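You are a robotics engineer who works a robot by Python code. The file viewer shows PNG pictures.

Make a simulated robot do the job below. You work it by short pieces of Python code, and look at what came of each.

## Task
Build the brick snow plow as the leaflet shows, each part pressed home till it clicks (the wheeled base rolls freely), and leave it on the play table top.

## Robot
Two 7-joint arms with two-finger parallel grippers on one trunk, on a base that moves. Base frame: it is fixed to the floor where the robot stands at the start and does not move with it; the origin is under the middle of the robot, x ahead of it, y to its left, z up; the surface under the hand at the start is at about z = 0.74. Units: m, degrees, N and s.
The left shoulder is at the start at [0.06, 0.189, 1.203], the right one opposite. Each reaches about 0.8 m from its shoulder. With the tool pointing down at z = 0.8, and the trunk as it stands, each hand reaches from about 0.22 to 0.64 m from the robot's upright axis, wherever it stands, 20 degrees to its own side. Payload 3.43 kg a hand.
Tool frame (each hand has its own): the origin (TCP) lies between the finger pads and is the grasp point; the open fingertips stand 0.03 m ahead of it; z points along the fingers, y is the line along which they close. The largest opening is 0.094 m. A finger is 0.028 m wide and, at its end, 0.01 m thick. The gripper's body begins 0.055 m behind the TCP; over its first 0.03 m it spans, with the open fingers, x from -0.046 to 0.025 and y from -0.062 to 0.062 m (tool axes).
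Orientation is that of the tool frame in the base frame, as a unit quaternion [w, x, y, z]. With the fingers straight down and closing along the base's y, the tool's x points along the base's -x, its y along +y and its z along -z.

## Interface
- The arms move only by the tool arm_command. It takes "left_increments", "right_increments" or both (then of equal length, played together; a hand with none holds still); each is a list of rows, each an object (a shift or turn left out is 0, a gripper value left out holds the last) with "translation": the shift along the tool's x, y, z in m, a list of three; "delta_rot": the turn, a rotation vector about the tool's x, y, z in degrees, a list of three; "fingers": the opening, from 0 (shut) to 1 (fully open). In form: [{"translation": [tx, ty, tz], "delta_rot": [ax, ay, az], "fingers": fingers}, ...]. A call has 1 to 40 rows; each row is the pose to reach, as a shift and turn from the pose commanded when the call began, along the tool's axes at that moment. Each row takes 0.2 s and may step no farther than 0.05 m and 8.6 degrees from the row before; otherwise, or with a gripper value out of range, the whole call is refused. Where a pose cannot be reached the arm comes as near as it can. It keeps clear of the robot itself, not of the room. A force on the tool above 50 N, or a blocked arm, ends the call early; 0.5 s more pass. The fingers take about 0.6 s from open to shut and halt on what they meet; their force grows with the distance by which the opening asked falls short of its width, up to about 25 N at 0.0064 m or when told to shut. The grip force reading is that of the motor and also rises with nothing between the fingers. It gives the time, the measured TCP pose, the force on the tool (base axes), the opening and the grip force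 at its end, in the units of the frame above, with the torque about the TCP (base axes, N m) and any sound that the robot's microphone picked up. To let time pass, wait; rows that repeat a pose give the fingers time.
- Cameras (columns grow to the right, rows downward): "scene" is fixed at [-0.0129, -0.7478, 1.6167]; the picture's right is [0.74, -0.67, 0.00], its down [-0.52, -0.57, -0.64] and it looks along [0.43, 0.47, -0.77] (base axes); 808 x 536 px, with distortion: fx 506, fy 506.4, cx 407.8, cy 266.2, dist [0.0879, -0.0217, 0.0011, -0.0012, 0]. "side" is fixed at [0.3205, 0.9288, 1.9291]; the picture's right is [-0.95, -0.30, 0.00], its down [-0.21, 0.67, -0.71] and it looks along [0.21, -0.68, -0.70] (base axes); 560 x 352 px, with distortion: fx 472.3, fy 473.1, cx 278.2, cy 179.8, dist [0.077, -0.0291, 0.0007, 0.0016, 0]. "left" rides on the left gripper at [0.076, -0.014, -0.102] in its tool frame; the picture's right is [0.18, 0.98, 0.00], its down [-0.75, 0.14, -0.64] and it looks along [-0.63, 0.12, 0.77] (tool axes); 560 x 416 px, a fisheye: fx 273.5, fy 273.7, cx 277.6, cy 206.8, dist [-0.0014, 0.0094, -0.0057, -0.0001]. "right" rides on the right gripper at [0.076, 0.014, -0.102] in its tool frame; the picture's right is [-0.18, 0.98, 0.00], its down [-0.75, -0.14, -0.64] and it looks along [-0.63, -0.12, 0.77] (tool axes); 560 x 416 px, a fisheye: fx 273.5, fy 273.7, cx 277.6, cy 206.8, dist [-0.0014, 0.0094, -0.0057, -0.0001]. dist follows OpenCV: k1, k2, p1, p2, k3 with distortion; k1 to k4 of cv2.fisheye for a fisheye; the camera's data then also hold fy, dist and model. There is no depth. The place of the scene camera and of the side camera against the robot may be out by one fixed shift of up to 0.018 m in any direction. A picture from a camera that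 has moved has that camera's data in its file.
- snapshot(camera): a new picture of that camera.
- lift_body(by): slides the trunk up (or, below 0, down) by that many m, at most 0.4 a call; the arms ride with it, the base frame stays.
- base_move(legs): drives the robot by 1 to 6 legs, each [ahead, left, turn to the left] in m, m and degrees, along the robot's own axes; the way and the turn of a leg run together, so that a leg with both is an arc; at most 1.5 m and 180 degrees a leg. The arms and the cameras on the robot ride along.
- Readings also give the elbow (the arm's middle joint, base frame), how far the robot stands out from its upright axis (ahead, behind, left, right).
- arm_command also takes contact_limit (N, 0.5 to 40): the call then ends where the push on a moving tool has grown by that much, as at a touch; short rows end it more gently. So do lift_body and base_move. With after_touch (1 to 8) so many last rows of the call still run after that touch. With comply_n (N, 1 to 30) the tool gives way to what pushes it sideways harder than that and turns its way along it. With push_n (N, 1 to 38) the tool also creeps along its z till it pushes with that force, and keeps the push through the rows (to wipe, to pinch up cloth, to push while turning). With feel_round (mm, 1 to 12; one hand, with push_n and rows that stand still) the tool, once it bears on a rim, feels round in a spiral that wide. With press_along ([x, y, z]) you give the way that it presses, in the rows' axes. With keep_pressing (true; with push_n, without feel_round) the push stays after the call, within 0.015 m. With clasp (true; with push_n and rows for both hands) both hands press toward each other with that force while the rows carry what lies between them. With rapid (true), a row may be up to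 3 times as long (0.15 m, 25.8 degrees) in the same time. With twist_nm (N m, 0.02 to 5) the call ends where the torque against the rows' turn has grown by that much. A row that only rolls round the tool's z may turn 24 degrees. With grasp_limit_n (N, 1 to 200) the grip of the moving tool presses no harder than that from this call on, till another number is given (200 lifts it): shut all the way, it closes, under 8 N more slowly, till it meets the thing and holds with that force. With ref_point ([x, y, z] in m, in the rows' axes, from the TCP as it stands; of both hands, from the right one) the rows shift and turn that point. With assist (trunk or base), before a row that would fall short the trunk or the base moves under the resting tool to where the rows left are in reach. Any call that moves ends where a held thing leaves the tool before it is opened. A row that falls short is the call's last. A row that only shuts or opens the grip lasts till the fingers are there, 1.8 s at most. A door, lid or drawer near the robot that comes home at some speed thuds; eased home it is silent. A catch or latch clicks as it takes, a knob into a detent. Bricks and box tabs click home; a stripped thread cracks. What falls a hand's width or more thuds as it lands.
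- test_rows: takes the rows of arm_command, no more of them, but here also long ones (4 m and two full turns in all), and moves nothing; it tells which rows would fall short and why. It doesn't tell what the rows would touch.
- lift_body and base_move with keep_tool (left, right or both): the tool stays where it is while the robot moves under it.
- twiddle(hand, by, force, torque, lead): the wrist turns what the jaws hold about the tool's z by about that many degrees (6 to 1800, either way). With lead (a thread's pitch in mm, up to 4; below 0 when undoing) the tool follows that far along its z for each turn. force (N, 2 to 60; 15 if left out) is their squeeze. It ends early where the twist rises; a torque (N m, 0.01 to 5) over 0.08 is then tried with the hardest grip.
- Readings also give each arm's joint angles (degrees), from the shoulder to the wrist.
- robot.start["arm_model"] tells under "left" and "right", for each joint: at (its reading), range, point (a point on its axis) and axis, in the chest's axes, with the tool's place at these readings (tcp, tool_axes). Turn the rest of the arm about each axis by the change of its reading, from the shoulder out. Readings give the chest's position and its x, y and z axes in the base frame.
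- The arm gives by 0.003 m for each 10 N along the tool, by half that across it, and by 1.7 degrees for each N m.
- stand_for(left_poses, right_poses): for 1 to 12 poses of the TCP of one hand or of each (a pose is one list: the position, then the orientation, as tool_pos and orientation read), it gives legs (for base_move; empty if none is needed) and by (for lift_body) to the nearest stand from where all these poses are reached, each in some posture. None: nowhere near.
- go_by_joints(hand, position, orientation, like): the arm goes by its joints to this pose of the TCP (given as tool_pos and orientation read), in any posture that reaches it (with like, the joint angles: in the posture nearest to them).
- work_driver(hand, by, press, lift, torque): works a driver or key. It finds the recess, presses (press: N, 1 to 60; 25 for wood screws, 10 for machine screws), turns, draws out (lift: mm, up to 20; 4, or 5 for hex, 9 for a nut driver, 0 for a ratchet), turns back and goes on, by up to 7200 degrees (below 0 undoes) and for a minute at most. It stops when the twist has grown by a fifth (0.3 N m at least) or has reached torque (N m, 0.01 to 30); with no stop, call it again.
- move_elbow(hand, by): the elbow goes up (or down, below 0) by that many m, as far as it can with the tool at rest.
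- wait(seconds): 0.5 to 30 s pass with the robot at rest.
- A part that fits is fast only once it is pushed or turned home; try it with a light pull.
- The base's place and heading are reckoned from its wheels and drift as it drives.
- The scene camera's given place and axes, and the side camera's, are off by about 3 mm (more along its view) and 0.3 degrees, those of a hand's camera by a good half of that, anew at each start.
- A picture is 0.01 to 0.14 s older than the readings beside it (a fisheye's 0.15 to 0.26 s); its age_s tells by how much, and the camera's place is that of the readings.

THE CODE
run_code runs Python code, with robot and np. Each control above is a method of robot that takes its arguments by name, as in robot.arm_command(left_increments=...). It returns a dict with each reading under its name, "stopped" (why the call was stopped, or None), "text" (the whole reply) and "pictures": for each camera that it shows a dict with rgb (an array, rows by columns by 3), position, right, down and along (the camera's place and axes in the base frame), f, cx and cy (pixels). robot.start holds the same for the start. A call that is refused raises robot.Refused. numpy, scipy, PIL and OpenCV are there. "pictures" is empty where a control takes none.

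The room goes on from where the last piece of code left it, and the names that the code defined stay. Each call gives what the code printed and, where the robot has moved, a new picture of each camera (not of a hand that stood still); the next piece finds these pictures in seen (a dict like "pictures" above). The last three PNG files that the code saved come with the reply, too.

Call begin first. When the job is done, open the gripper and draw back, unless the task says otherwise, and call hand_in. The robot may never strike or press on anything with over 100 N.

Request:
begin()

```text
The code runs in /workdir/runs/start0.
clock: 0.0
left_tool_pos: [0.4975, 0.0283, 1.0527]
left_orientation: [0.0, 0.0, 1.0, 0.0]
left_contact_force: [-0.3, 0.3, 0.4]
left_wrist_torque: [0.0, 0.04, 0.02]
left_gripper_width: 0.0937
left_grasp_force: 0.1
left_joint angles: [-20.1, 40.5, 4.1, 86.9, 0.0, 48.4, 20.1]
left_elbow: [0.2859, 0.1081, 1.414]
right_tool_pos: [0.3104, -0.2746, 1.0672]
right_orientation: [-0.001, 0.0, 1.0, 0.0]
right_contact_force: [0.1, -0.8, -0.6]
right_wrist_torque: [-0.01, 0.01, -0.03]
right_gripper_width: 0.0941
right_grasp_force: 0.0
right_joint angles: [19.1, 5.8, 15.1, 131.3, 0.0, 27.7, -19.2]
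right_elbow: [0.1577, -0.2204, 1.4965]
trunk travel left (down, up): [-0.775, 0.215]
robot x, y, heading: [-0.0011, -0.0003, 0.0]
stands out: [0.549, 0.23, 0.272, 0.337]
chest position: [0.0034, -0.0014, 1.2021]
chest axes: [[1.0, 0.0, -0.0015], [0.0, 1.0, 0.0007], [0.0015, -0.0007, 1.0]]
at 0 s; pictures: scene, right, left, side
```

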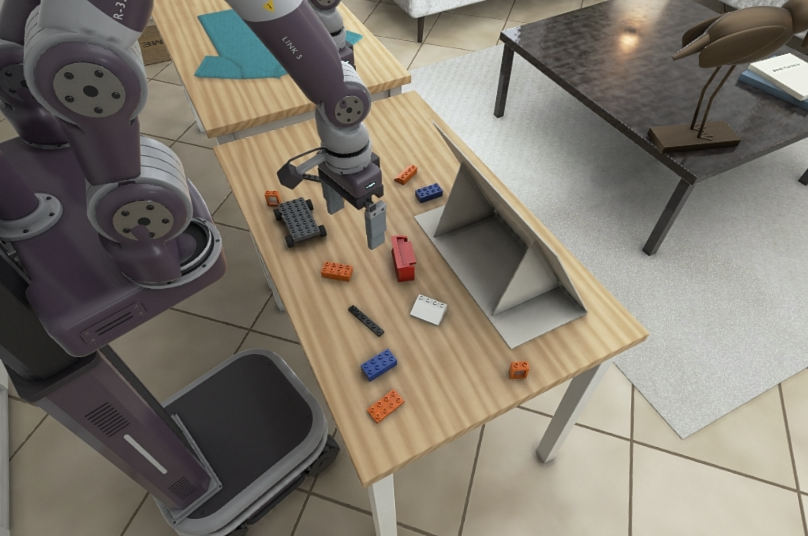

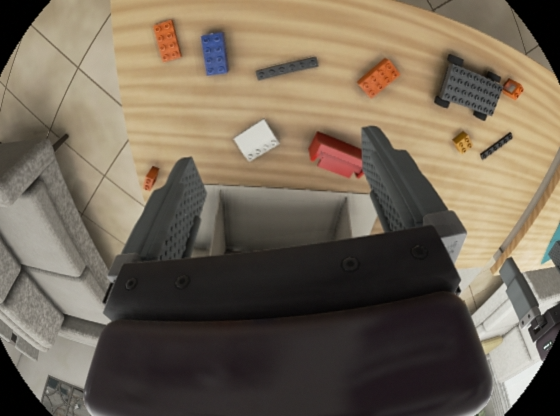

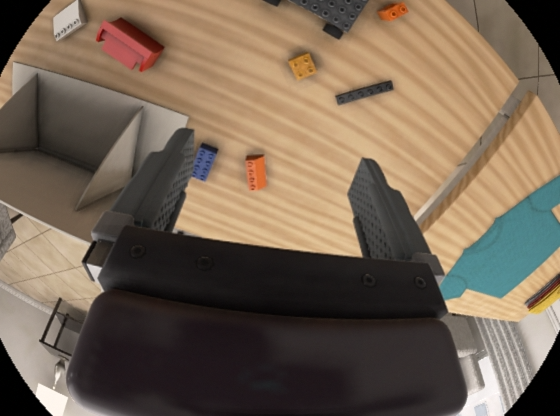

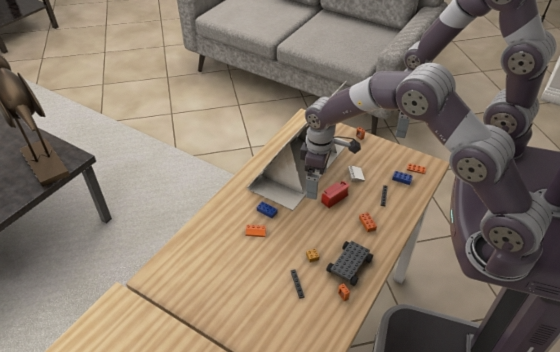

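```python
import numpy as np, cv2, json
from PIL import Image
s=robot.start
print(s.keys())
for k,v in s['pictures'].items():
    print(k,{a:(b if a!='rgb' else b.shape) for a,b in v.items()})
print(s['arm_model'])
print(s['text'])
def big(p,name,box=None,k=3):
    im=p['rgb'] if isinstance(p,dict) else p
    if box: im=im[box[1]:box[3],box[0]:box[2]]
    im=cv2.resize(im,None,fx=k,fy=k,interpolation=cv2.INTER_CUBIC)
    Image.fromarray(im).save(name)
big(s['pictures']['scene'],'a.png',(220,90,660,490),3)
big(s['pictures']['side'],'b.png',(200,90,470,330),4)
```

```text
dict_keys(['stopped', 'text', 'clock', 'left_tool_pos', 'left_orientation', 'left_contact_force', 'left_wrist_torque', 'left_gripper_width', 'left_grasp_force', 'left_joint angles', 'left_elbow', 'right_tool_pos', 'right_orientation', 'right_contact_force', 'right_wrist_torque', 'right_gripper_width', 'right_grasp_force', 'right_joint angles', 'right_elbow', 'trunk travel left (down, up)', 'robot x, y, heading', 'stands out', 'chest position', 'chest axes', 'pictures', 'arm_model'])
scene {'position': array([-0.0129, -0.7478,  1.6167]), 'right': array([ 0.7411, -0.6714,  0.    ]), 'down': array([-0.5179, -0.5717, -0.6364]), 'along': array([ 0.4272,  0.4716, -0.7714]), 'f': 506.0, 'cx': 407.8, 'cy': 266.2, 'fy': 506.4, 'dist': array([ 0.0879, -0.0217,  0.0011, -0.0012,  0.    ]), 'model': 'radial', 'age_s': 0.122, 'rgb': (536, 808, 3)}
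right {'position': array([ 0.2329, -0.2614,  1.1699]), 'right': array([ 1.855e-01,  9.826e-01, -3.000e-04]), 'down': array([ 0.7544, -0.1423,  0.6408]), 'along': array([ 0.6297, -0.1191, -0.7677]), 'f': 273.5, 'cx': 277.6, 'cy': 206.8, 'fy': 273.7, 'dist': array([-0.0014,  0.0094, -0.0057, -0.0001]), 'model': 'fisheye', 'age_s': 0.16, 'rgb': (416, 560, 3)}
left {'position': array([0.4222, 0.0136, 1.1545]), 'right': array([-0.1836,  0.983 ,  0.0014]), 'down': array([0.7531, 0.1398, 0.643 ]), 'along': array([ 0.6318,  0.1191, -0.766 ]), 'f': 273.5, 'cx': 277.6, 'cy': 206.8, 'fy': 273.7, 'dist': array([-0.0014,  0.0094, -0.0057, -0.0001]), 'model': 'fisheye', 'age_s': 0.212, 'rgb': (416, 560, 3)}
side {'position': array([0.3205, 0.9288, 1.9291]), 'right': array([-0.9537, -0.3007,  0.    ]), 'down': array([-0.2114,  0.6707, -0.711 ]), 'along': array([ 0.2138, -0.6781, -0.7032]), 'f': 472.3, 'cx': 278.2, 'cy': 179.8, 'fy': 473.1, 'dist': array([ 0.077 , -0.0291,  0.0007,  0.0016,  0.    ]), 'model': 'radial', 'age_s': 0.139, 'rgb': (352, 560, 3)}
{'left': {'at': [-20.14, 40.54, 4.12, 86.92, 0.02, 48.37, 20.11], 'range': [[-129.0, 129.0], [-18.0, 155.0], [-26.0, 95.0], [2.0, 147.0], [-164.0, 164.0], [-115.0, 55.0], [-172.0, 172.0]], 'point': [[0.0583, 0.1896, -0.0996], [0.0582, 0.1897, 0.0004], [0.1549, 0.1542, 0.1212], [0.2827, 0.1074, 0.21], [0.3651, 0.0772, 0.1786], [0.4945, 0.0297, 0.0568], [0.4947, 0.0296, -0.0132]], 'axis': [[-0.0015, 0.0007, 1.0], [0.3443, 0.9389, -0.0002], [0.3443, 0.9389, -0.0002], [0.3443, 0.9389, -0.0002], [-0.7034, 0.258, 0.6623], [0.344, 0.939, -0.0005], [-0.0024, 0.0014, 1.0]], 'slides': [False, False, False, False, False, False, False], 'tcp': [0.495, 0.0294, -0.1482], 'tool_axes': [[-1.0, 0.0002, -0.0024], [0.0002, 1.0, -0.0014], [0.0024, -0.0014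, -1.0]]}, 'right': {'at': [19.13, 5.84, 15.09, 131.33, 0.02, 27.71, -19.16], 'range': [[-129.0, 129.0], [-18.0, 155.0], [-26.0, 95.0], [2.0, 147.0], [-164.0, 164.0], [-115.0, 55.0], [-172.0, 172.0]], 'point': [[0.0583, -0.188, -0.0994], [0.0582, -0.188, 0.0006], [0.0732, -0.1932, 0.1586], [0.1572, -0.2223, 0.2946], [0.2243, -0.2456, 0.2343], [0.3055, -0.2737, 0.0716], [0.3056, -0.2738, 0.0016]], 'axis': [[0.0015, -0.0007, -1.0], [0.3278, 0.9448, -0.0002], [0.3278, 0.9448, -0.0002], [0.3278, 0.9448, -0.0002], [0.441, -0.1532, -0.8843], [0.3281, 0.9446, 0.0], [0.002, -0.0007, -1.0]], 'slides': [False, False, False, False, False, False, False], 'tcp': [0.3059, -0.2739, -0.1334], 'tool_axes': [[-1.0, -0.0001, -0.002], [-0.0001, 1.0, -0.0007], [0.002, -0.0007, -1.0]]}}
clock: 0.0
left_tool_pos: [0.4975, 0.0283, 1.0527]
left_orientation: [0.0, 0.0, 1.0, 0.0]
left_contact_force: [-0.3, 0.3, 0.4]
left_wrist_torque: [0.0, 0.04, 0.02]
left_gripper_width: 0.0937
left_grasp_force: 0.1
left_joint angles: [-20.1, 40.5, 4.1, 86.9, 0.0, 48.4, 20.1]
left_elbow: [0.2859, 0.1081, 1.414]
right_tool_pos: [0.3104, -0.2746, 1.0672]
right_orientation: [-0.001, 0.0, 1.0, 0.0]
right_contact_force: [0.1, -0.8, -0.6]
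right_wrist_torque: [-0.01, 0.01, -0.03]
right_gripper_width: 0.0941
right_grasp_force: 0.0
right_joint angles: [19.1, 5.8, 15.1, 131.3, 0.0, 27.7, -19.2]
right_elbow: [0.1577, -0.2204, 1.4965]
trunk travel left (down, up): [-0.775, 0.215]
robot x, y, heading: [-0.0011, -0.0003, 0.0]
stands out: [0.549, 0.23, 0.272, 0.337]
chest position: [0.0034, -0.0014, 1.2021]
chest axes: [[1.0, 0.0, -0.0015], [0.0, 1.0, 0.0007], [0.0015, -0.0007, 1.0]]
at 0 s; pictures: a.png, b.png
```

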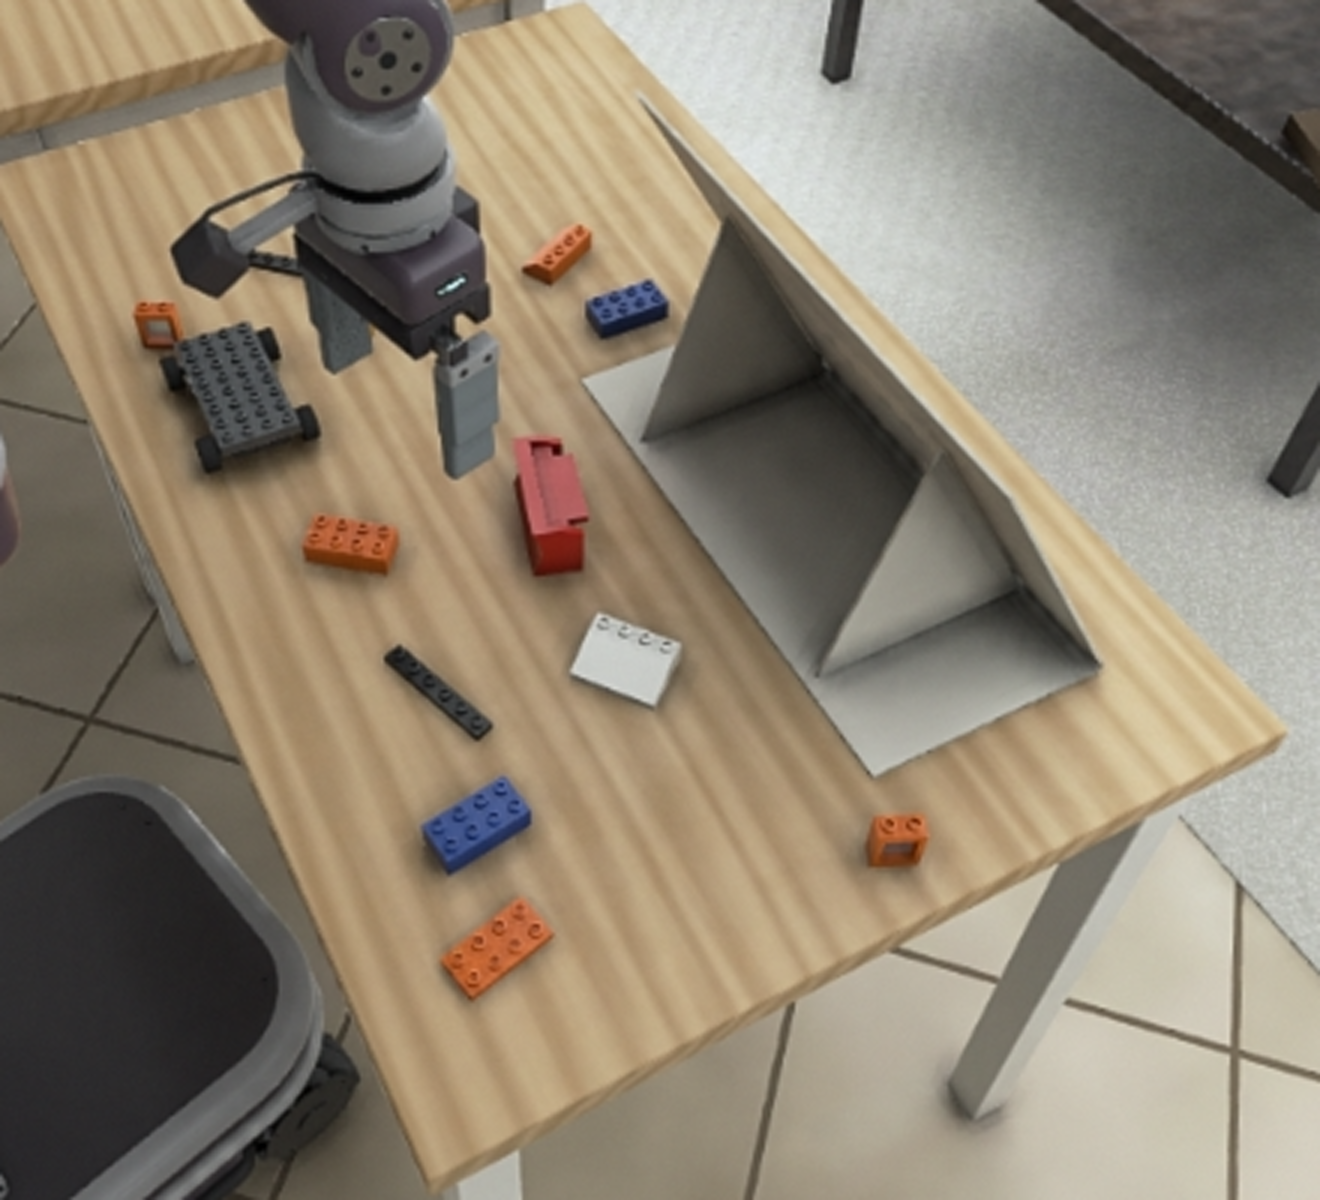

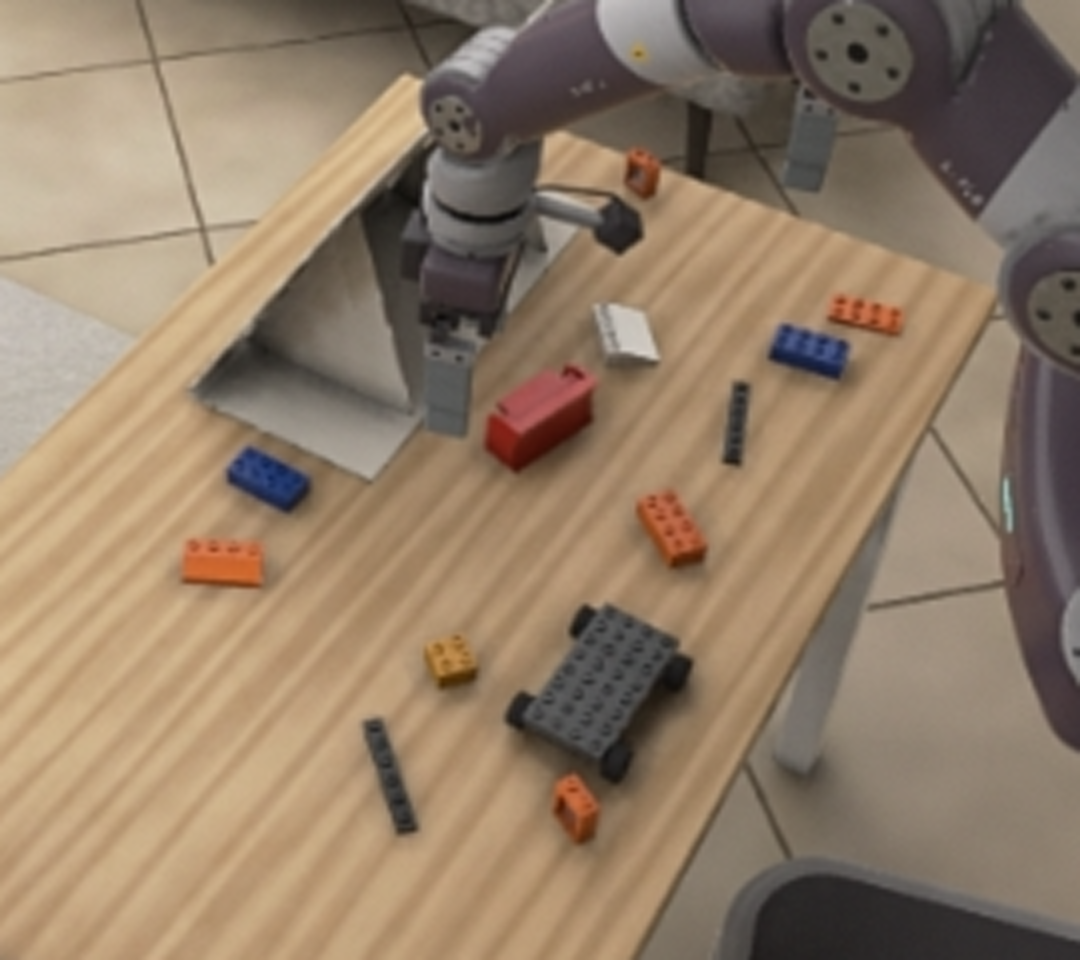

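```python
from scipy.spatial.transform import Rotation as Rot
def Kof(p): return np.array([[p['f'],0,p['cx']],[0,p['fy'],p['cy']],[0,0,1.]])
def Rof(p): return np.array([p['right'],p['down'],p['along']],float)
def rays(p,uv):
    uv=np.array(uv,float).reshape(-1,1,2)
    if p['model']=='fisheye':
        x=(uv[:,0,0]-p['cx'])/p['f']; y=(uv[:,0,1]-p['cy'])/p['fy']
        td=np.hypot(x,y); t=td.copy(); k=p['dist']
        for i in range(10):
            t=td/(1+k[0]*t**2+k[1]*t**4+k[2]*t**6+k[3]*t**8)
        sc=np.sin(t)/np.maximum(td,1e-9)
        d=np.stack([x*sc,y*sc,np.cos(t)],1)
    else:
        n=cv2.undistortPoints(uv,Kof(p),np.array(p['dist']))[:,0]
        d=np.c_[n,np.ones(len(n))]; d/=np.linalg.norm(d,axis=1)[:,None]
    return d@Rof(p)
def onz(p,uv,z):
    d=rays(p,uv); o=np.array(p['position'])
    return o+d*((z-o[2])/d[:,2])[:,None]
def proj(p,X):
    X=np.array(X,float).reshape(-1,3)
    c=(X-np.array(p['position']))@Rof(p).T
    if p['model']=='fisheye':
        r=np.hypot(c[:,0],c[:,1]); t=np.arctan2(r,c[:,2]); k=p['dist']
        td=t*(1+k[0]*t**2+k[1]*t**4+k[2]*t**6+k[3]*t**8)
        sc=td/np.maximum(r,1e-12)
        return np.stack([p['cx']+p['f']*c[:,0]*sc,p['cy']+p['fy']*c[:,1]*sc],1)
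    x=c[:,0]/c[:,2]; y=c[:,1]/c[:,2]; k1,k2,p1,p2,k3=p['dist']; r2=x*x+y*y
    m=1+k1*r2+k2*r2**2+k3*r2**3
    xd=x*m+2*p1*x*y+p2*(r2+2*x*x); yd=y*m+p1*(r2+2*y*y)+2*p2*x*y
    return np.stack([p['cx']+p['f']*xd,p['cy']+p['fy']*yd],1)
def tri(obs):
    A=np.zeros((3,3));b=np.zeros(3)
    L=[]
    for p,uv in obs:
        d=rays(p,uv)[0];o=np.array(p['position']);M=np.eye(3)-np.outer(d,d);A+=M;b+=M@o;L.append((M,o))
    X=np.linalg.solve(A,b)
    return X,[round(float(np.linalg.norm(M@(X-o))),4) for M,o in L]
def plane_view(p,O,ex,ey,w,h,res):
    # picture of the plane: O top-left, ex right, ey down
    u,v=np.meshgrid(np.arange(int(w/res))*res,np.arange(int(h/res))*res)
    X=np.array(O)+u[...,None]*np.array(ex)+v[...,None]*np.array(ey)
    uv=proj(p,X.reshape(-1,3)).reshape(u.shape+(2,)).astype(np.float32)
    return cv2.remap(p['rgb'],uv[...,0],uv[...,1],cv2.INTER_CUBIC)
def top(p,xc,yc,z,size=0.2,res=0.0002,grid=0.02,name=None):
    # up = +x, left = +y
    if np.isscalar(size): size=(size,size)
    sx,sy=size
    im=plane_view(p,[xc+sx/2,yc+sy/2,z],[0,-1,0],[-1,0,0],sy,sx,res).copy()
    if grid:
        for x in np.arange(np.ceil((xc-sx/2)/grid)*grid,xc+sx/2,grid):
            r=int(round((xc+sx/2-x)/res)); cv2.line(im,(0,r),(10,r),(255,0,255),1); cv2.putText(im,'%.3f'%x,(12,r+4),0,0.4,(255,0,255),1)
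        for y in np.arange(np.ceil((yc-sy/2)/grid)*grid,yc+sy/2,grid):
            c=int(round((yc+sy/2-y)/res)); cv2.line(im,(c,0),(c,10),(255,0,255),1); cv2.putText(im,'%.3f'%y,(c-18,22),0,0.4,(255,0,255),1)
    if name: Image.fromarray(im).save(name)
    return im
np.set_printoptions(precision=4,suppress=True,linewidth=160)
P=s['pictures']
def a2(u,v): return (220+(u-1)/3,90+(v-1)/3)
def b2(u,v): return (200+(u-1.5)/4,90+(v-1.5)/4)
for n,a,b in [('table near right',(432,1185),(995,287)),('table far right',(1285,735),(408,75)),('easel near left',(583,380),(371,479))]:
    print(n,tri([(P['scene'],a2(*a)),(P['side'],b2(*b))]))
print(onz(P['scene'],[a2(583,380),a2(875,776),a2(1100,665),a2(583,5),a2(1285,735),a2(432,1185),(214,147)],0.74))
top(P['scene'],0.55,-0.1,0.74,(0.8,1.2),0.001,0.1,'a.png')
top(P['side'],0.55,-0.1,0.74,(0.8,1.2),0.001,0.1,'b.png')
top(P['right'],0.55,-0.1,0.74,(0.8,1.2),0.001,0.1,'c.png')
```

```text
table near right (array([ 0.1107, -0.5052,  0.7341]), [0.0014, 0.0014])
table far right (array([ 0.7169, -0.6627,  0.7329]), [0.002, 0.002])
easel near left (array([ 0.5943, -0.1013,  0.7349]), [0.0009, 0.0009])
[[ 0.5898 -0.105   0.74  ]
 [ 0.4832 -0.5043  0.74  ]
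 [ 0.6657 -0.55    0.74  ]
 [ 0.9588  0.2959  0.74  ]
 [ 0.7085 -0.663   0.74  ]
 [ 0.1085 -0.5065  0.74  ]
 [ 0.364   0.4562  0.74  ]]
at 0 s; pictures: a.png, b.png, c.png
```

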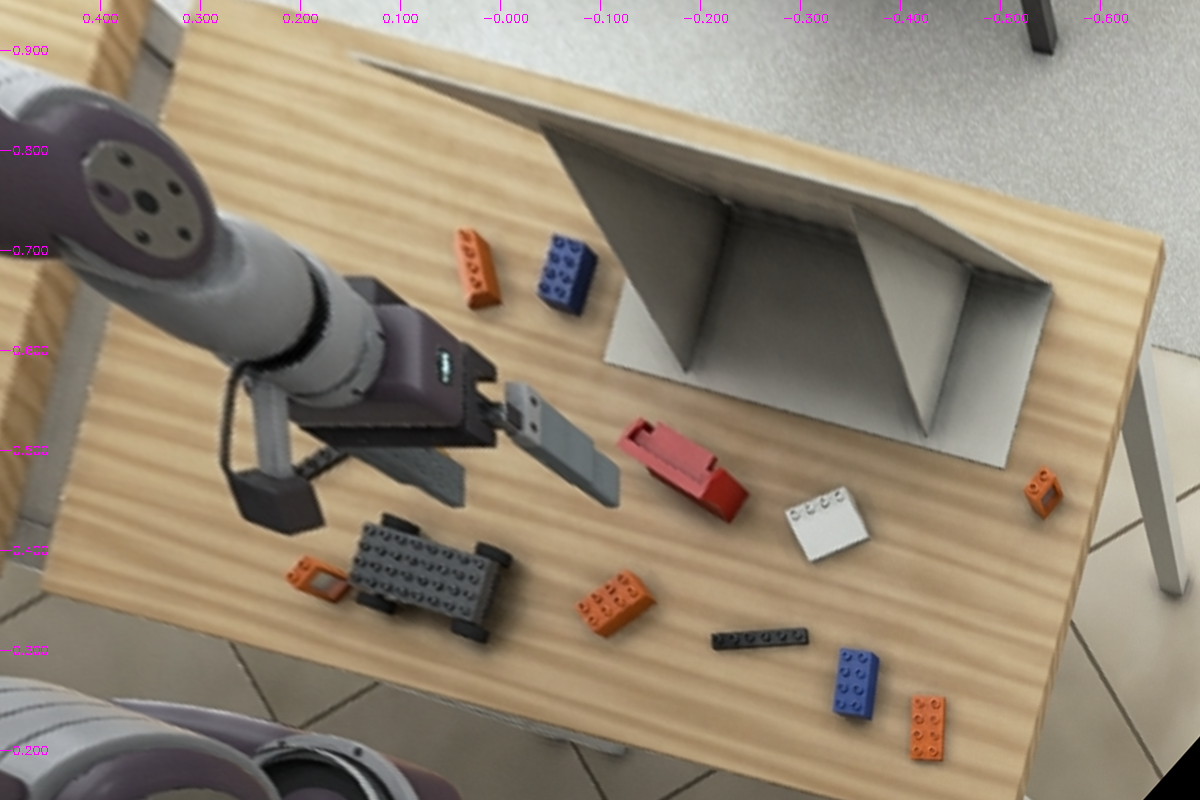

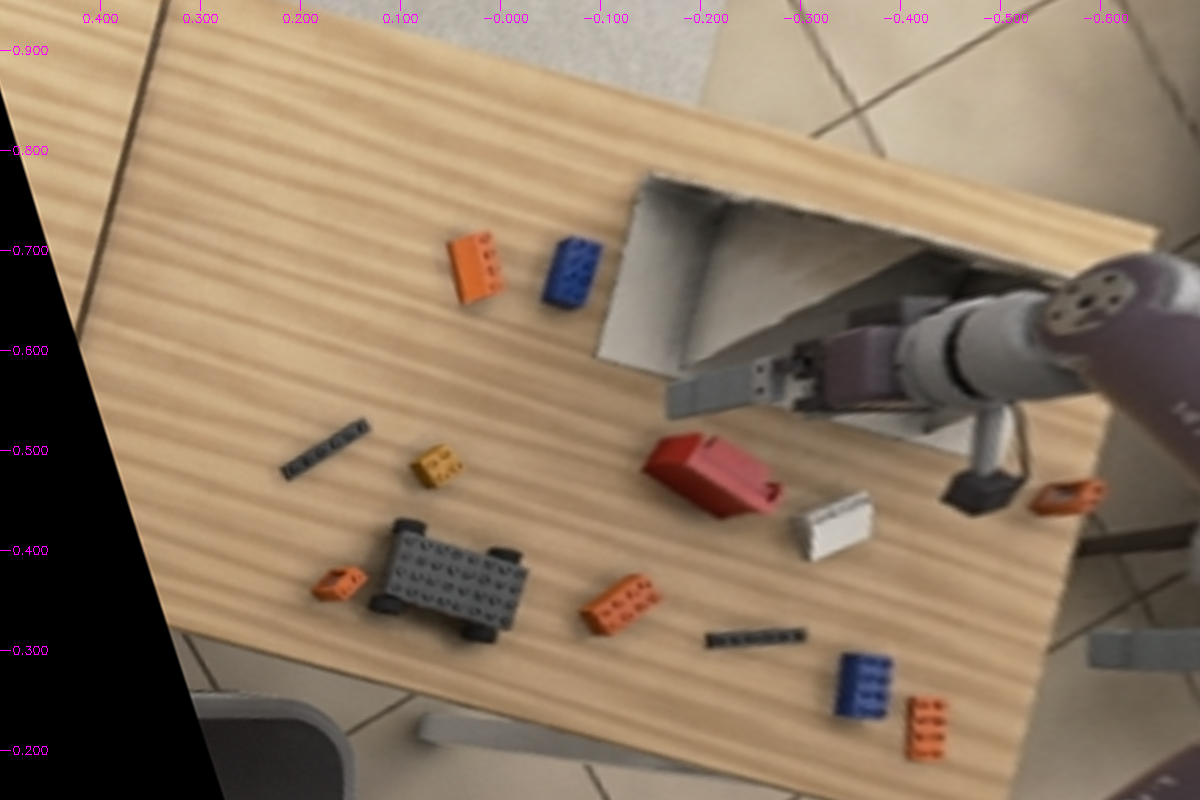

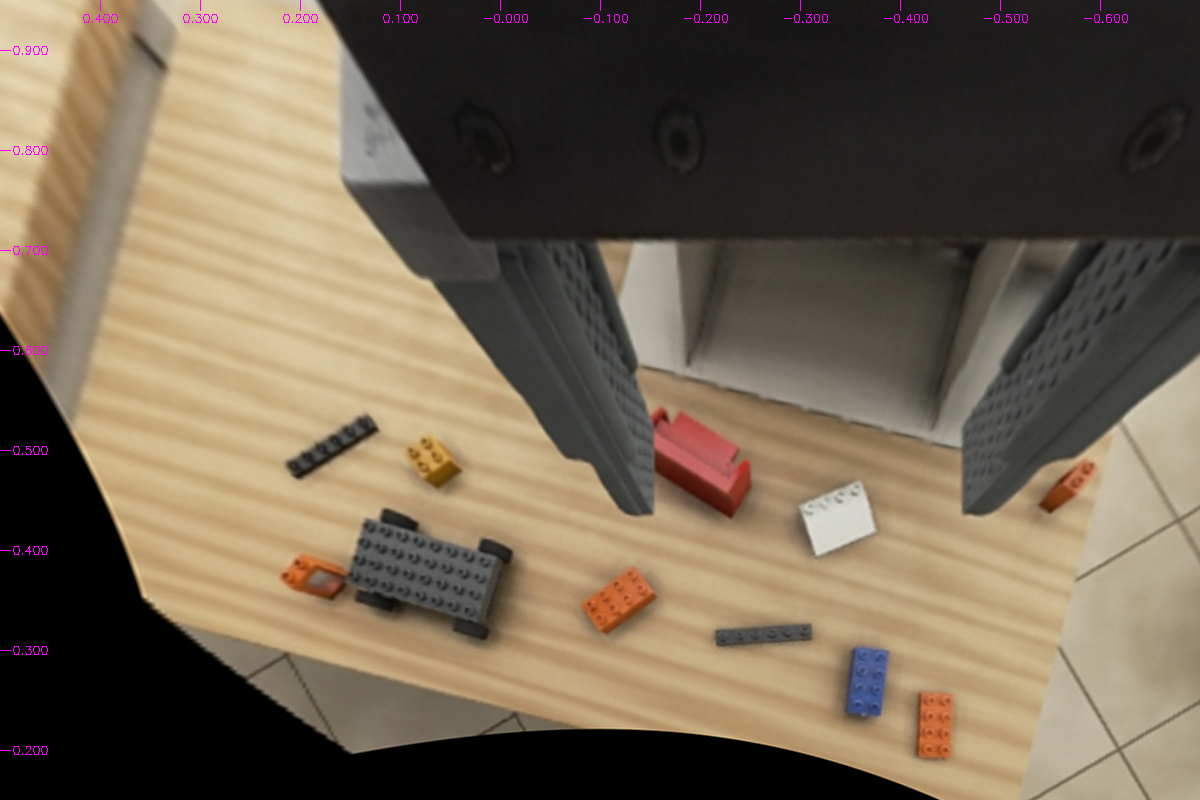

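```python
top(P['scene'],0.9,-0.4,0.0,(3.0,3.6),0.003,0.2,'a.png')
top(P['side'],0.6,-0.8,0.0,(3.0,3.6),0.003,0.2,'b.png')
# board top corners
n=np.array([0.966,-0.258,0])
for uv,base in [(a2(640,95),np.array([0.777,-0.15,0.735])),(a2(1010,495),np.array([0.67,-0.55,0.735]))]:
    d=rays(P['scene'],uv)[0];o=P['scene']['position'];t=np.array([0.258,0.966,0])
    k=((base-o)@t)/(d@t);print(o+k*d)
big(P['left'],'c.png',None,2)
```

```text
[ 0.634  -0.1118  0.9917]
[ 0.5243 -0.5111  0.9961]
at 0 s; pictures: a.png, b.png, c.png
```

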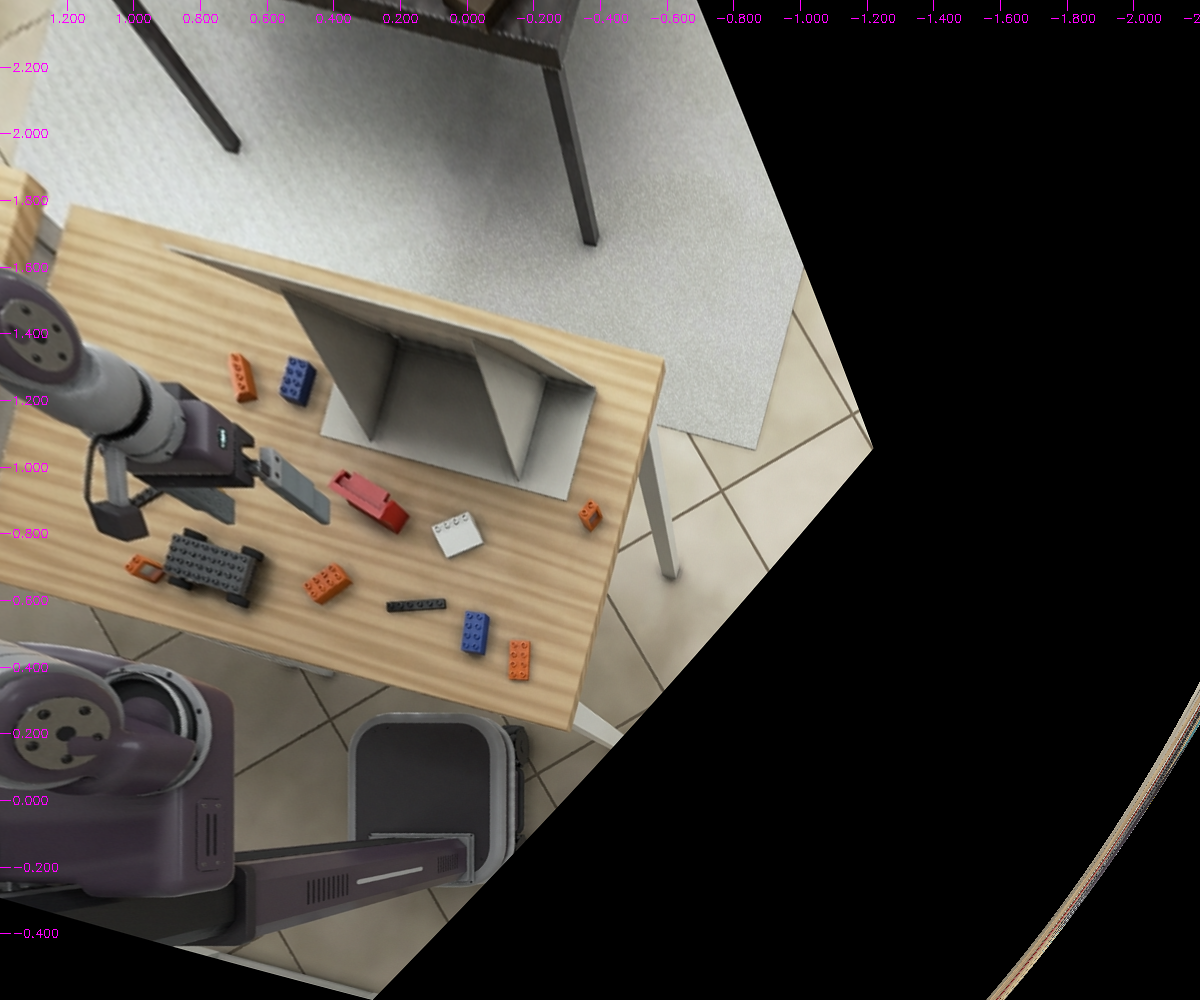

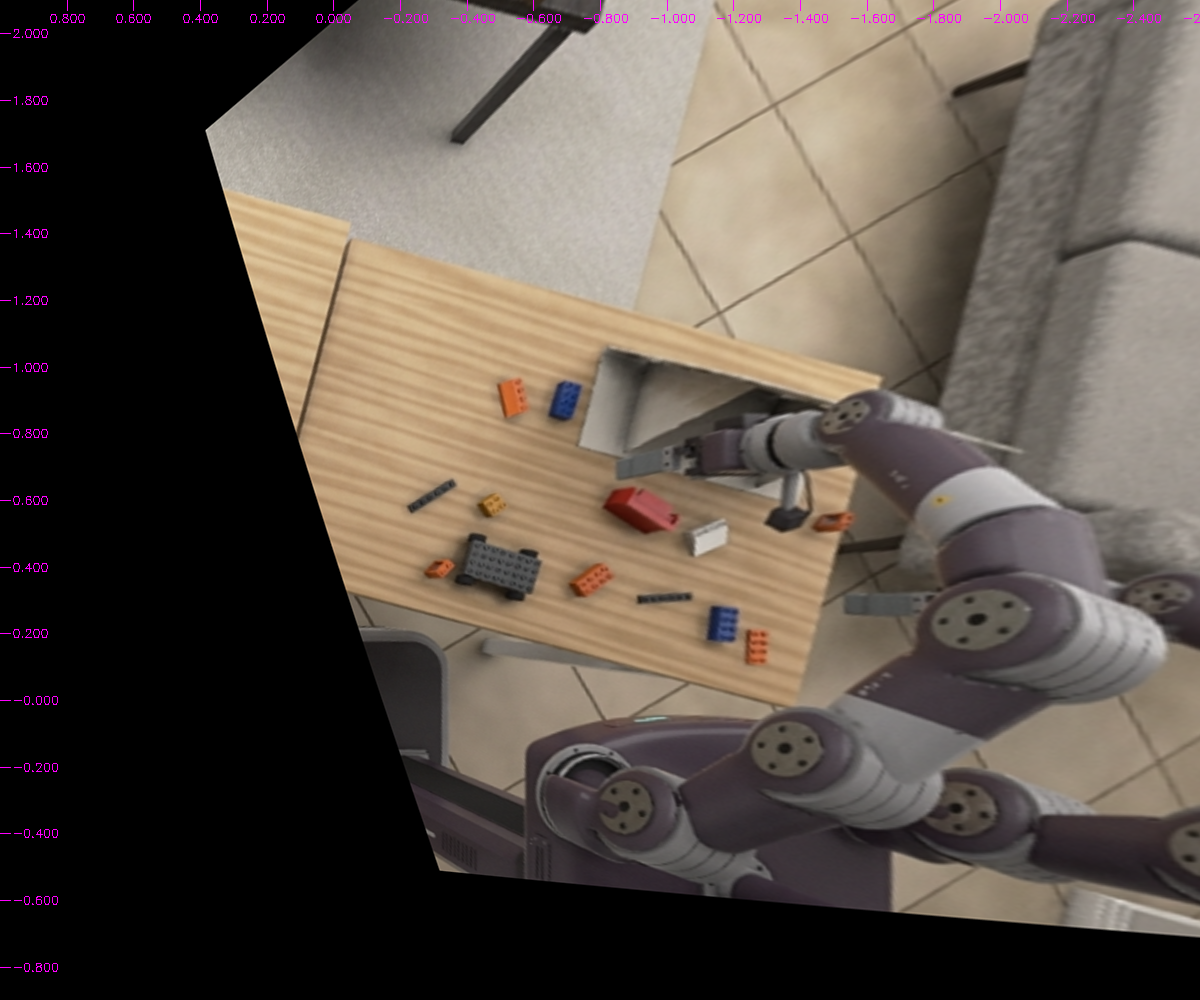

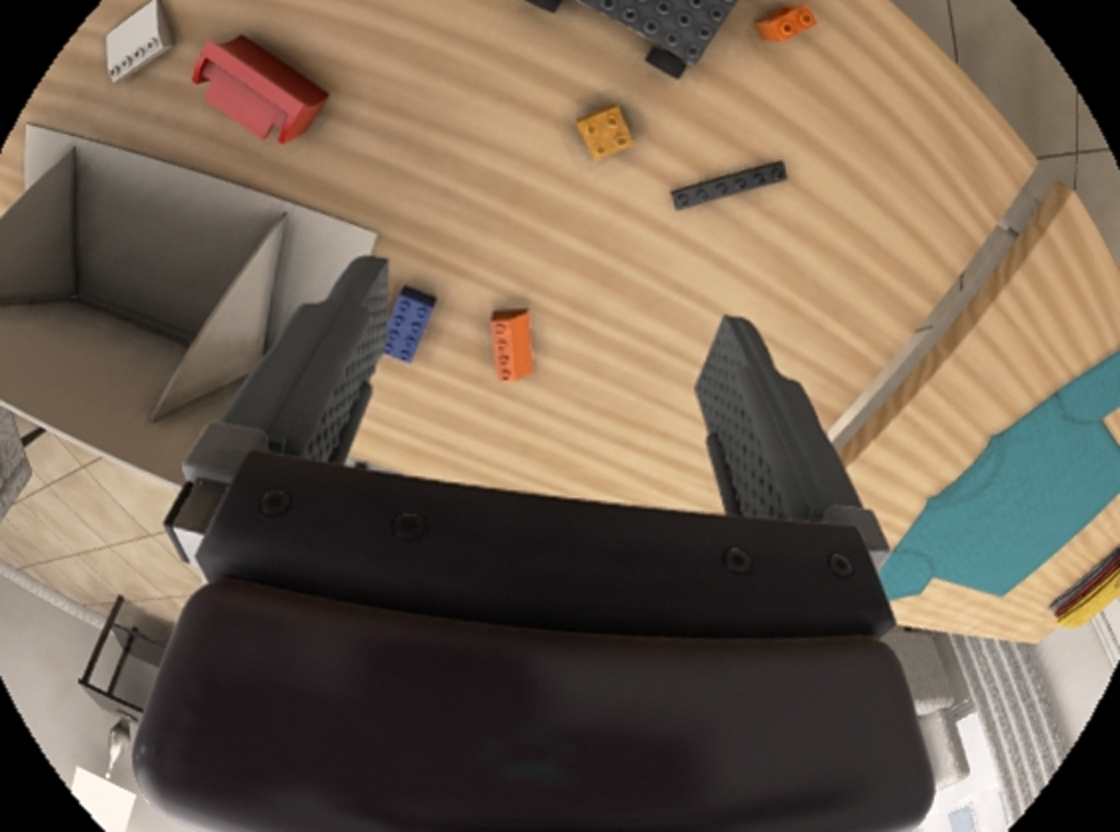

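```python
import time
from scipy.optimize import least_squares
AM=s['arm_model']
def fk(hand,q,cp=None,ca=None):
    m=AM[hand]; R=np.eye(3); t=np.zeros(3); pts=[]
    for i in range(7):
        p=np.array(m['point'][i]); a=np.array(m['axis'][i]); a=a/np.linalg.norm(a)
        pts.append(R@p+t)
        Ri=Rot.from_rotvec(a*np.radians(q[i]-m['at'][i])).as_matrix()
        t=R@(p-Ri@p)+t; R=R@Ri
    tcp=R@np.array(m['tcp'])+t; Rt=R@np.array(m['tool_axes']).T
    pts=np.array(pts+[tcp])
    if cp is not None:
        C=np.array(ca).T; pts=pts@C.T+np.array(cp); Rt=C@Rt
    return pts,Rt
print(fk('left',s['left_joint angles'],s['chest position'],s['chest axes']))
U=np.array([0.966,-0.258,0]);U/=np.linalg.norm(U);V=np.array([-U[1],U[0],0]);Z=np.array([0,0,1.])
def uvz(u,v,z): return u*U+v*V+z*Z
def touv(X): X=np.array(X); return np.stack([X@U,X@V,X@Z],-1)
print(touv([[0.777,-0.15,0.735],[0.67,-0.55,0.735],[0.634,-0.1118,0.9917],[0.5243,-0.5111,0.9961],[0.1107,-0.5052,0.7341],[0.7169,-0.6627,0.7329],[0.364,0.4562,0.74]]))
CAM={'left':np.array([0.076,-0.014,-0.102]),'right':np.array([0.076,0.014,-0.102])}
def q2R(q): return Rot.from_quat([q[1],q[2],q[3],q[0]]).as_matrix()
def R2q(R):
    x,y,z,w=Rot.from_matrix(R).as_quat(); return [float(w),float(x),float(y),float(z)]
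CR={}
for h in ['left','right']:
    Rt=q2R(s[h+'_orientation']); CR[h]=Rof(P[h])@Rt
    print(h,Rt.T@(P[h]['position']-np.array(s[h+'_tool_pos'])),CR[h])
# search viewpoints
def search(hand,stand,cam_t,tgt,look_px=(280,110),n=25,seed=0):
    cp=uvz(stand[0],stand[1],stand[2]); ca=np.array([U,V,Z])
    pp=dict(P[hand]); dt=q2R(s[hand+'_orientation']).T@rays(pp,look_px)[0]
    lo,hi=np.array(AM[hand]['range']).T; rs=np.random.RandomState(seed); out=[]
    def f(q):
        pts,R=fk(hand,q,cp,ca); c=pts[-1]+R@CAM[hand]; d=tgt-c; d/=np.linalg.norm(d)
        return np.r_[(c-cam_t)*10,(R@dt-d)*3]
    for i in range(n):
        r=least_squares(f,lo+5+(hi-lo-10)*rs.rand(7),bounds=(lo+4,hi-4),max_nfev=60)
        out.append((r.cost,r.x))
    out.sort(key=lambda a:a[0])
    for c,q in out[:4]:
        pts,R=fk(hand,q,cp,ca); print(round(c,3),q.round(0),'cam',touv(pts[-1]+R@CAM[hand]).round(2),'wrist',touv(pts[5]).round(2),'tcp',touv(pts[7]).round(2))
    return out
Bc=uvz(0.715,-0.155,0.865); Bn=U*0.866+Z*0.5
t=time.time()
for hand,st in [('right',(0.26,0.0,1.2)),('left',(0.26,-0.05,1.2))]:
    print(hand); o=search(hand,st,Bc+0.27*Bn,Bc,n=10)
print(time.time()-t)
```

```text
(array([[0.0616, 0.1883, 1.1025],
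       [0.0616, 0.1883, 1.2025],
       [0.1584, 0.1528, 1.3232],
       [0.2863, 0.1061, 1.412 ],
       [0.3687, 0.0759, 1.3805],
       [0.4981, 0.0286, 1.2587],
       [0.4983, 0.0285, 1.1887],
       [0.4985, 0.0284, 1.0537]]), array([[-1.    , -0.0001,  0.0018],
       [-0.0001,  1.    , -0.0008],
       [-0.0018, -0.0008, -1.    ]]))
[[ 0.7894  0.0556  0.735 ]
 [ 0.7892 -0.3585  0.735 ]
 [ 0.6414  0.0556  0.9917]
 [ 0.6384 -0.3585  0.9961]
 [ 0.2373 -0.4595  0.7341]
 [ 0.8636 -0.4553  0.7329]
 [ 0.234   0.5347  0.74  ]]
left [ 0.0753 -0.0147 -0.1018] [[ 0.1836  0.983  -0.0014]
 [-0.7531  0.1398 -0.643 ]
 [-0.6318  0.1191  0.766 ]]
right [ 0.0777  0.0132 -0.1025] [[-0.1855  0.9826 -0.0001]
 [-0.7531 -0.1423 -0.6423]
 [-0.6312 -0.1191  0.7664]]
right
0.151 [   7.  100.  -12.   17. -160. -111.  -42.] cam [ 0.91 -0.18  1.01] wrist [ 0.9  -0.26  1.11] tcp [ 0.79 -0.18  0.96]
0.151 [   7.  100.  -12.   17. -160. -111.  -42.] cam [ 0.91 -0.18  1.01] wrist [ 0.9  -0.26  1.11] tcp [ 0.79 -0.18  0.96]
0.151 [   7.  100.  -12.   17. -160. -111.  -42.] cam [ 0.91 -0.18  1.01] wrist [ 0.9  -0.26  1.11] tcp [ 0.79 -0.18  0.96]
0.151 [   7.  100.  -12.   17. -160. -111.  -42.] cam [ 0.91 -0.18  1.01] wrist [ 0.9  -0.26  1.11] tcp [ 0.79 -0.18  0.96]
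left
0.235 [ -20.   97.  -12.   20. -154.  -96.  -14.] cam [ 0.89 -0.13  1.02] wrist [ 0.87 -0.06  1.13] tcp [ 0.78 -0.13  0.96]
0.235 [ -20.   97.  -12.   20. -154.  -96.  -14.] cam [ 0.89 -0.13  1.02] wrist [ 0.87 -0.06  1.13] tcp [ 0.78 -0.13  0.96]
0.235 [ -20.   97.  -12.   20. -154.  -96.  -14.] cam [ 0.89 -0.13  1.02] wrist [ 0.87 -0.06  1.13] tcp [ 0.78 -0.13  0.96]
0.235 [ -20.   97.  -12.   20. -154.  -96.  -14.] cam [ 0.89 -0.13  1.02] wrist [ 0.87 -0.06  1.13] tcp [ 0.78 -0.13  0.96]
1.346269130706787
at 0 s; pictures: none, as the robot has not moved
```

```python
ST={'r':s}
def upd(r):
    ST['r']=r; return r
def pose(h):
    r=ST['r']; return np.array(r[h+'_tool_pos']),q2R(r[h+'_orientation'])
def brief(r,hs=('left','right')):
    print('t',r['clock'],'stopped',r['stopped'])
    for h in hs:
        print(' ',h,r[h+'_tool_pos'],r[h+'_orientation'],'F',r[h+'_contact_force'],'T',r[h+'_wrist_torque'],'w',r[h+'_gripper_width'],'g',r[h+'_grasp_force'])
    for l in r['text'].split('\n'):
        if not (l.startswith('left_') or l.startswith('right_') or l.startswith('chest') or l.startswith('clock') or l.startswith('stands out') or l.startswith('trunk travel') or l.startswith('robot x')): print('  >',l)
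def mkrows(h,wps,step=0.03,astep=7.0,fingers=None,nmin=1):
    p0,R0=pose(h); rows=[]; pa,Ra=p0,R0
    for wp in wps:
        pb=np.array(wp[0],float); Rb=Ra if wp[1] is None else wp[1]
        rv=Rot.from_matrix(Ra.T@Rb).as_rotvec()
        n=max(nmin,int(np.ceil(np.linalg.norm(pb-pa)/step)),int(np.ceil(np.degrees(np.linalg.norm(rv))/astep)))
        for i in range(1,n+1):
            p=pa+(pb-pa)*i/n; R=Ra@Rot.from_rotvec(rv*i/n).as_matrix()
            row={'translation':[float(x) for x in R0.T@(p-p0)],'delta_rot':[float(x) for x in np.degrees(Rot.from_matrix(R0.T@R).as_rotvec())]}
            if fingers is not None: row['fingers']=float(fingers)
            rows.append(row)
        pa,Ra=pb,Rb
    return rows
def mv(h,p,R=None,fingers=None,step=0.03,astep=7.0,hold=0,quiet=False,**kw):
    rows=mkrows(h,[(p,R)],step,astep,fingers)
    rows+= [rows[-1]]*hold
    r=upd(robot.arm_command(**{h+'_increments':rows},**kw))
    if not quiet or r['stopped']: brief(r,[h])
    return r
def tst(h,wps):
    r=robot.test_rows(**{h+'_increments':mkrows(h,wps,0.1,20)}); print(r['text']); return r
def Rdown(yaw):
    # fingers down; yaw=0: tool x along -x, y along +y
    return Rot.from_euler('z',yaw,degrees=True).as_matrix()@np.diag([-1.,1,-1])
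r=upd(robot.lift_body(by=0.08)); brief(r)
mv('left',[0.33,0.25,1.13],Rdown(0))
r=upd(robot.base_move(legs=[[0,0,-15]])); print(r['text'])
```

```text
t 1.5 stopped None
  left [0.4986, 0.0274, 1.132] [-0.001, 0.0, 1.0, 0.0] F [0.0, -0.2, 1.1] T [0.01, 0.02, -0.02] w 0.0937 g 0.0
  right [0.3094, -0.276, 1.1476] [-0.002, 0.0, 1.0, 0.001] F [-0.4, -0.1, 1.4] T [0.0, -0.01, -0.01] w 0.0941 g 0.1
t 4.0 stopped None
  left [0.3303, 0.251, 1.1325] [0.0, 0.0, 1.0, -0.002] F [-0.9, -0.8, 0.0] T [0.0, 0.0, 0.01] w 0.0937 g 0.1
  > left joints allow a turn about the tool's z of: [160.0, -180.0]
clock: 5.4
left_tool_pos: [0.3849, 0.1563, 1.1334]
left_orientation: [-0.001, 0.129, 0.992, 0.001]
left_contact_force: [0.0, 0.5, 0.8]
left_wrist_torque: [0.01, 0.02, -0.01]
left_gripper_width: 0.0937
left_grasp_force: 0.1
left_joint angles: [12.7, 9.9, 16.1, 128.2, -0.1, 25.8, -12.7]
left_elbow: [0.2385, 0.1599, 1.5687]
right_tool_pos: [0.2288, -0.3443, 1.1482]
right_orientation: [-0.002, 0.13, 0.992, 0.001]
right_contact_force: [0.4, 0.0, 0.9]
right_wrist_torque: [0.04, -0.01, -0.04]
right_gripper_width: 0.0941
right_grasp_force: 0.0
right_joint angles: [19.1, 5.7, 15.6, 130.9, 0.1, 27.9, -19.2]
right_elbow: [0.0973, -0.2559, 1.5784]
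trunk travel left (down, up): [-0.855, 0.135]
robot x, y, heading: [0.0005, -0.0006, -14.8]
stands out: [0.38, 0.262, 0.312, 0.336]
chest position: [0.001, 0.0009, 1.2826]
chest axes: [[0.9664, -0.2571, -0.001], [0.2571, 0.9664, -0.0003], [0.001, 0.0, 1.0]]
at 5 s; pictures: scene, right, left, side
```

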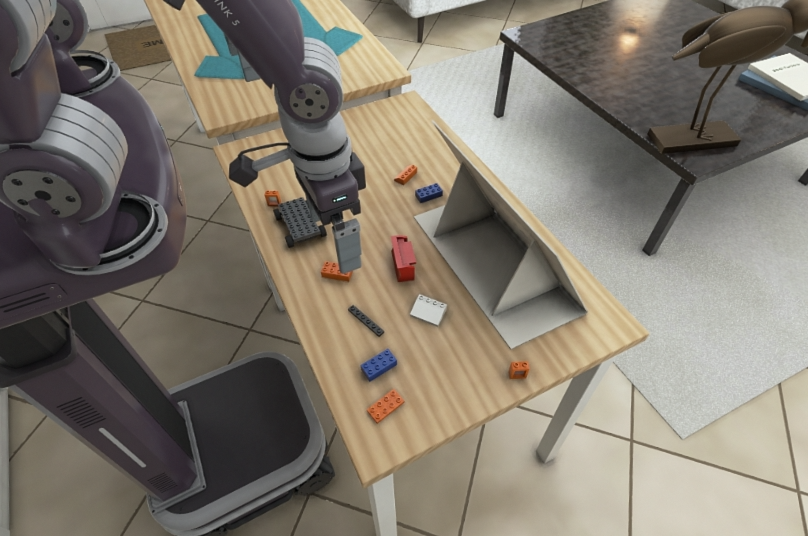

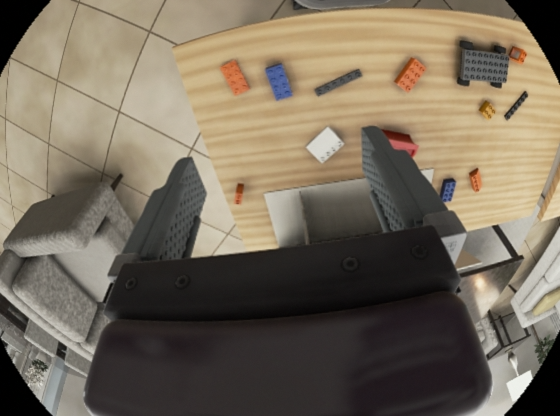

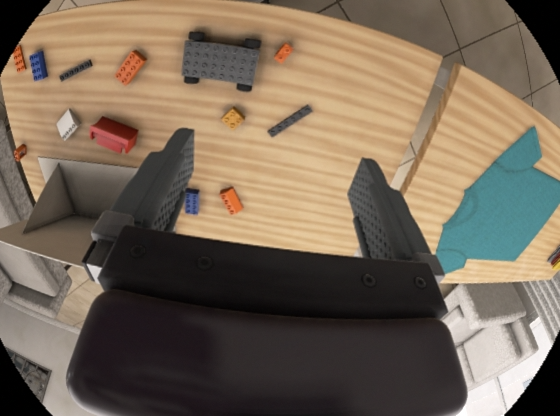

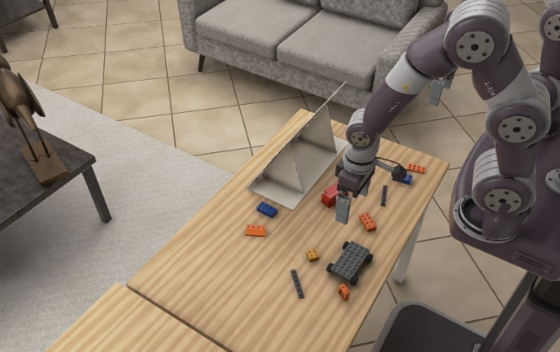

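```python
r=upd(robot.lift_body(by=0.11)); brief(r,[])
r=upd(robot.base_move(legs=[[0.26,0,0]])); print(r['text'])
```

```text
t 7.2 stopped None
clock: 9.7
left_tool_pos: [0.6308, 0.0911, 1.2414]
left_orientation: [-0.001, 0.128, 0.992, 0.0]
left_contact_force: [1.0, 0.5, 0.1]
left_wrist_torque: [-0.02, -0.03, -0.02]
left_gripper_width: 0.0937
left_grasp_force: 0.1
left_joint angles: [12.8, 9.8, 15.4, 128.4, 0.0, 26.3, -12.7]
left_elbow: [0.4765, 0.0978, 1.6749]
right_tool_pos: [0.4755, -0.4108, 1.257]
right_orientation: [-0.002, 0.129, 0.992, 0.001]
right_contact_force: [-0.3, 0.3, -0.6]
right_wrist_torque: [-0.02, 0.02, 0.0]
right_gripper_width: 0.0941
right_grasp_force: 0.1
right_joint angles: [19.1, 5.2, 15.4, 130.8, 0.0, 28.7, -19.1]
right_elbow: [0.3401, -0.3198, 1.6811]
trunk travel left (down, up): [-0.962, 0.028]
robot x, y, heading: [0.2448, -0.0647, -14.8]
stands out: [0.382, 0.251, 0.312, 0.337]
chest position: [0.2474, -0.0663, 1.3899]
chest axes: [[0.9673, -0.2537, -0.0024], [0.2537, 0.9673, 0.0001], [0.0023, -0.0007, 1.0]]
at 10 s; pictures: scene, right, left, side
```

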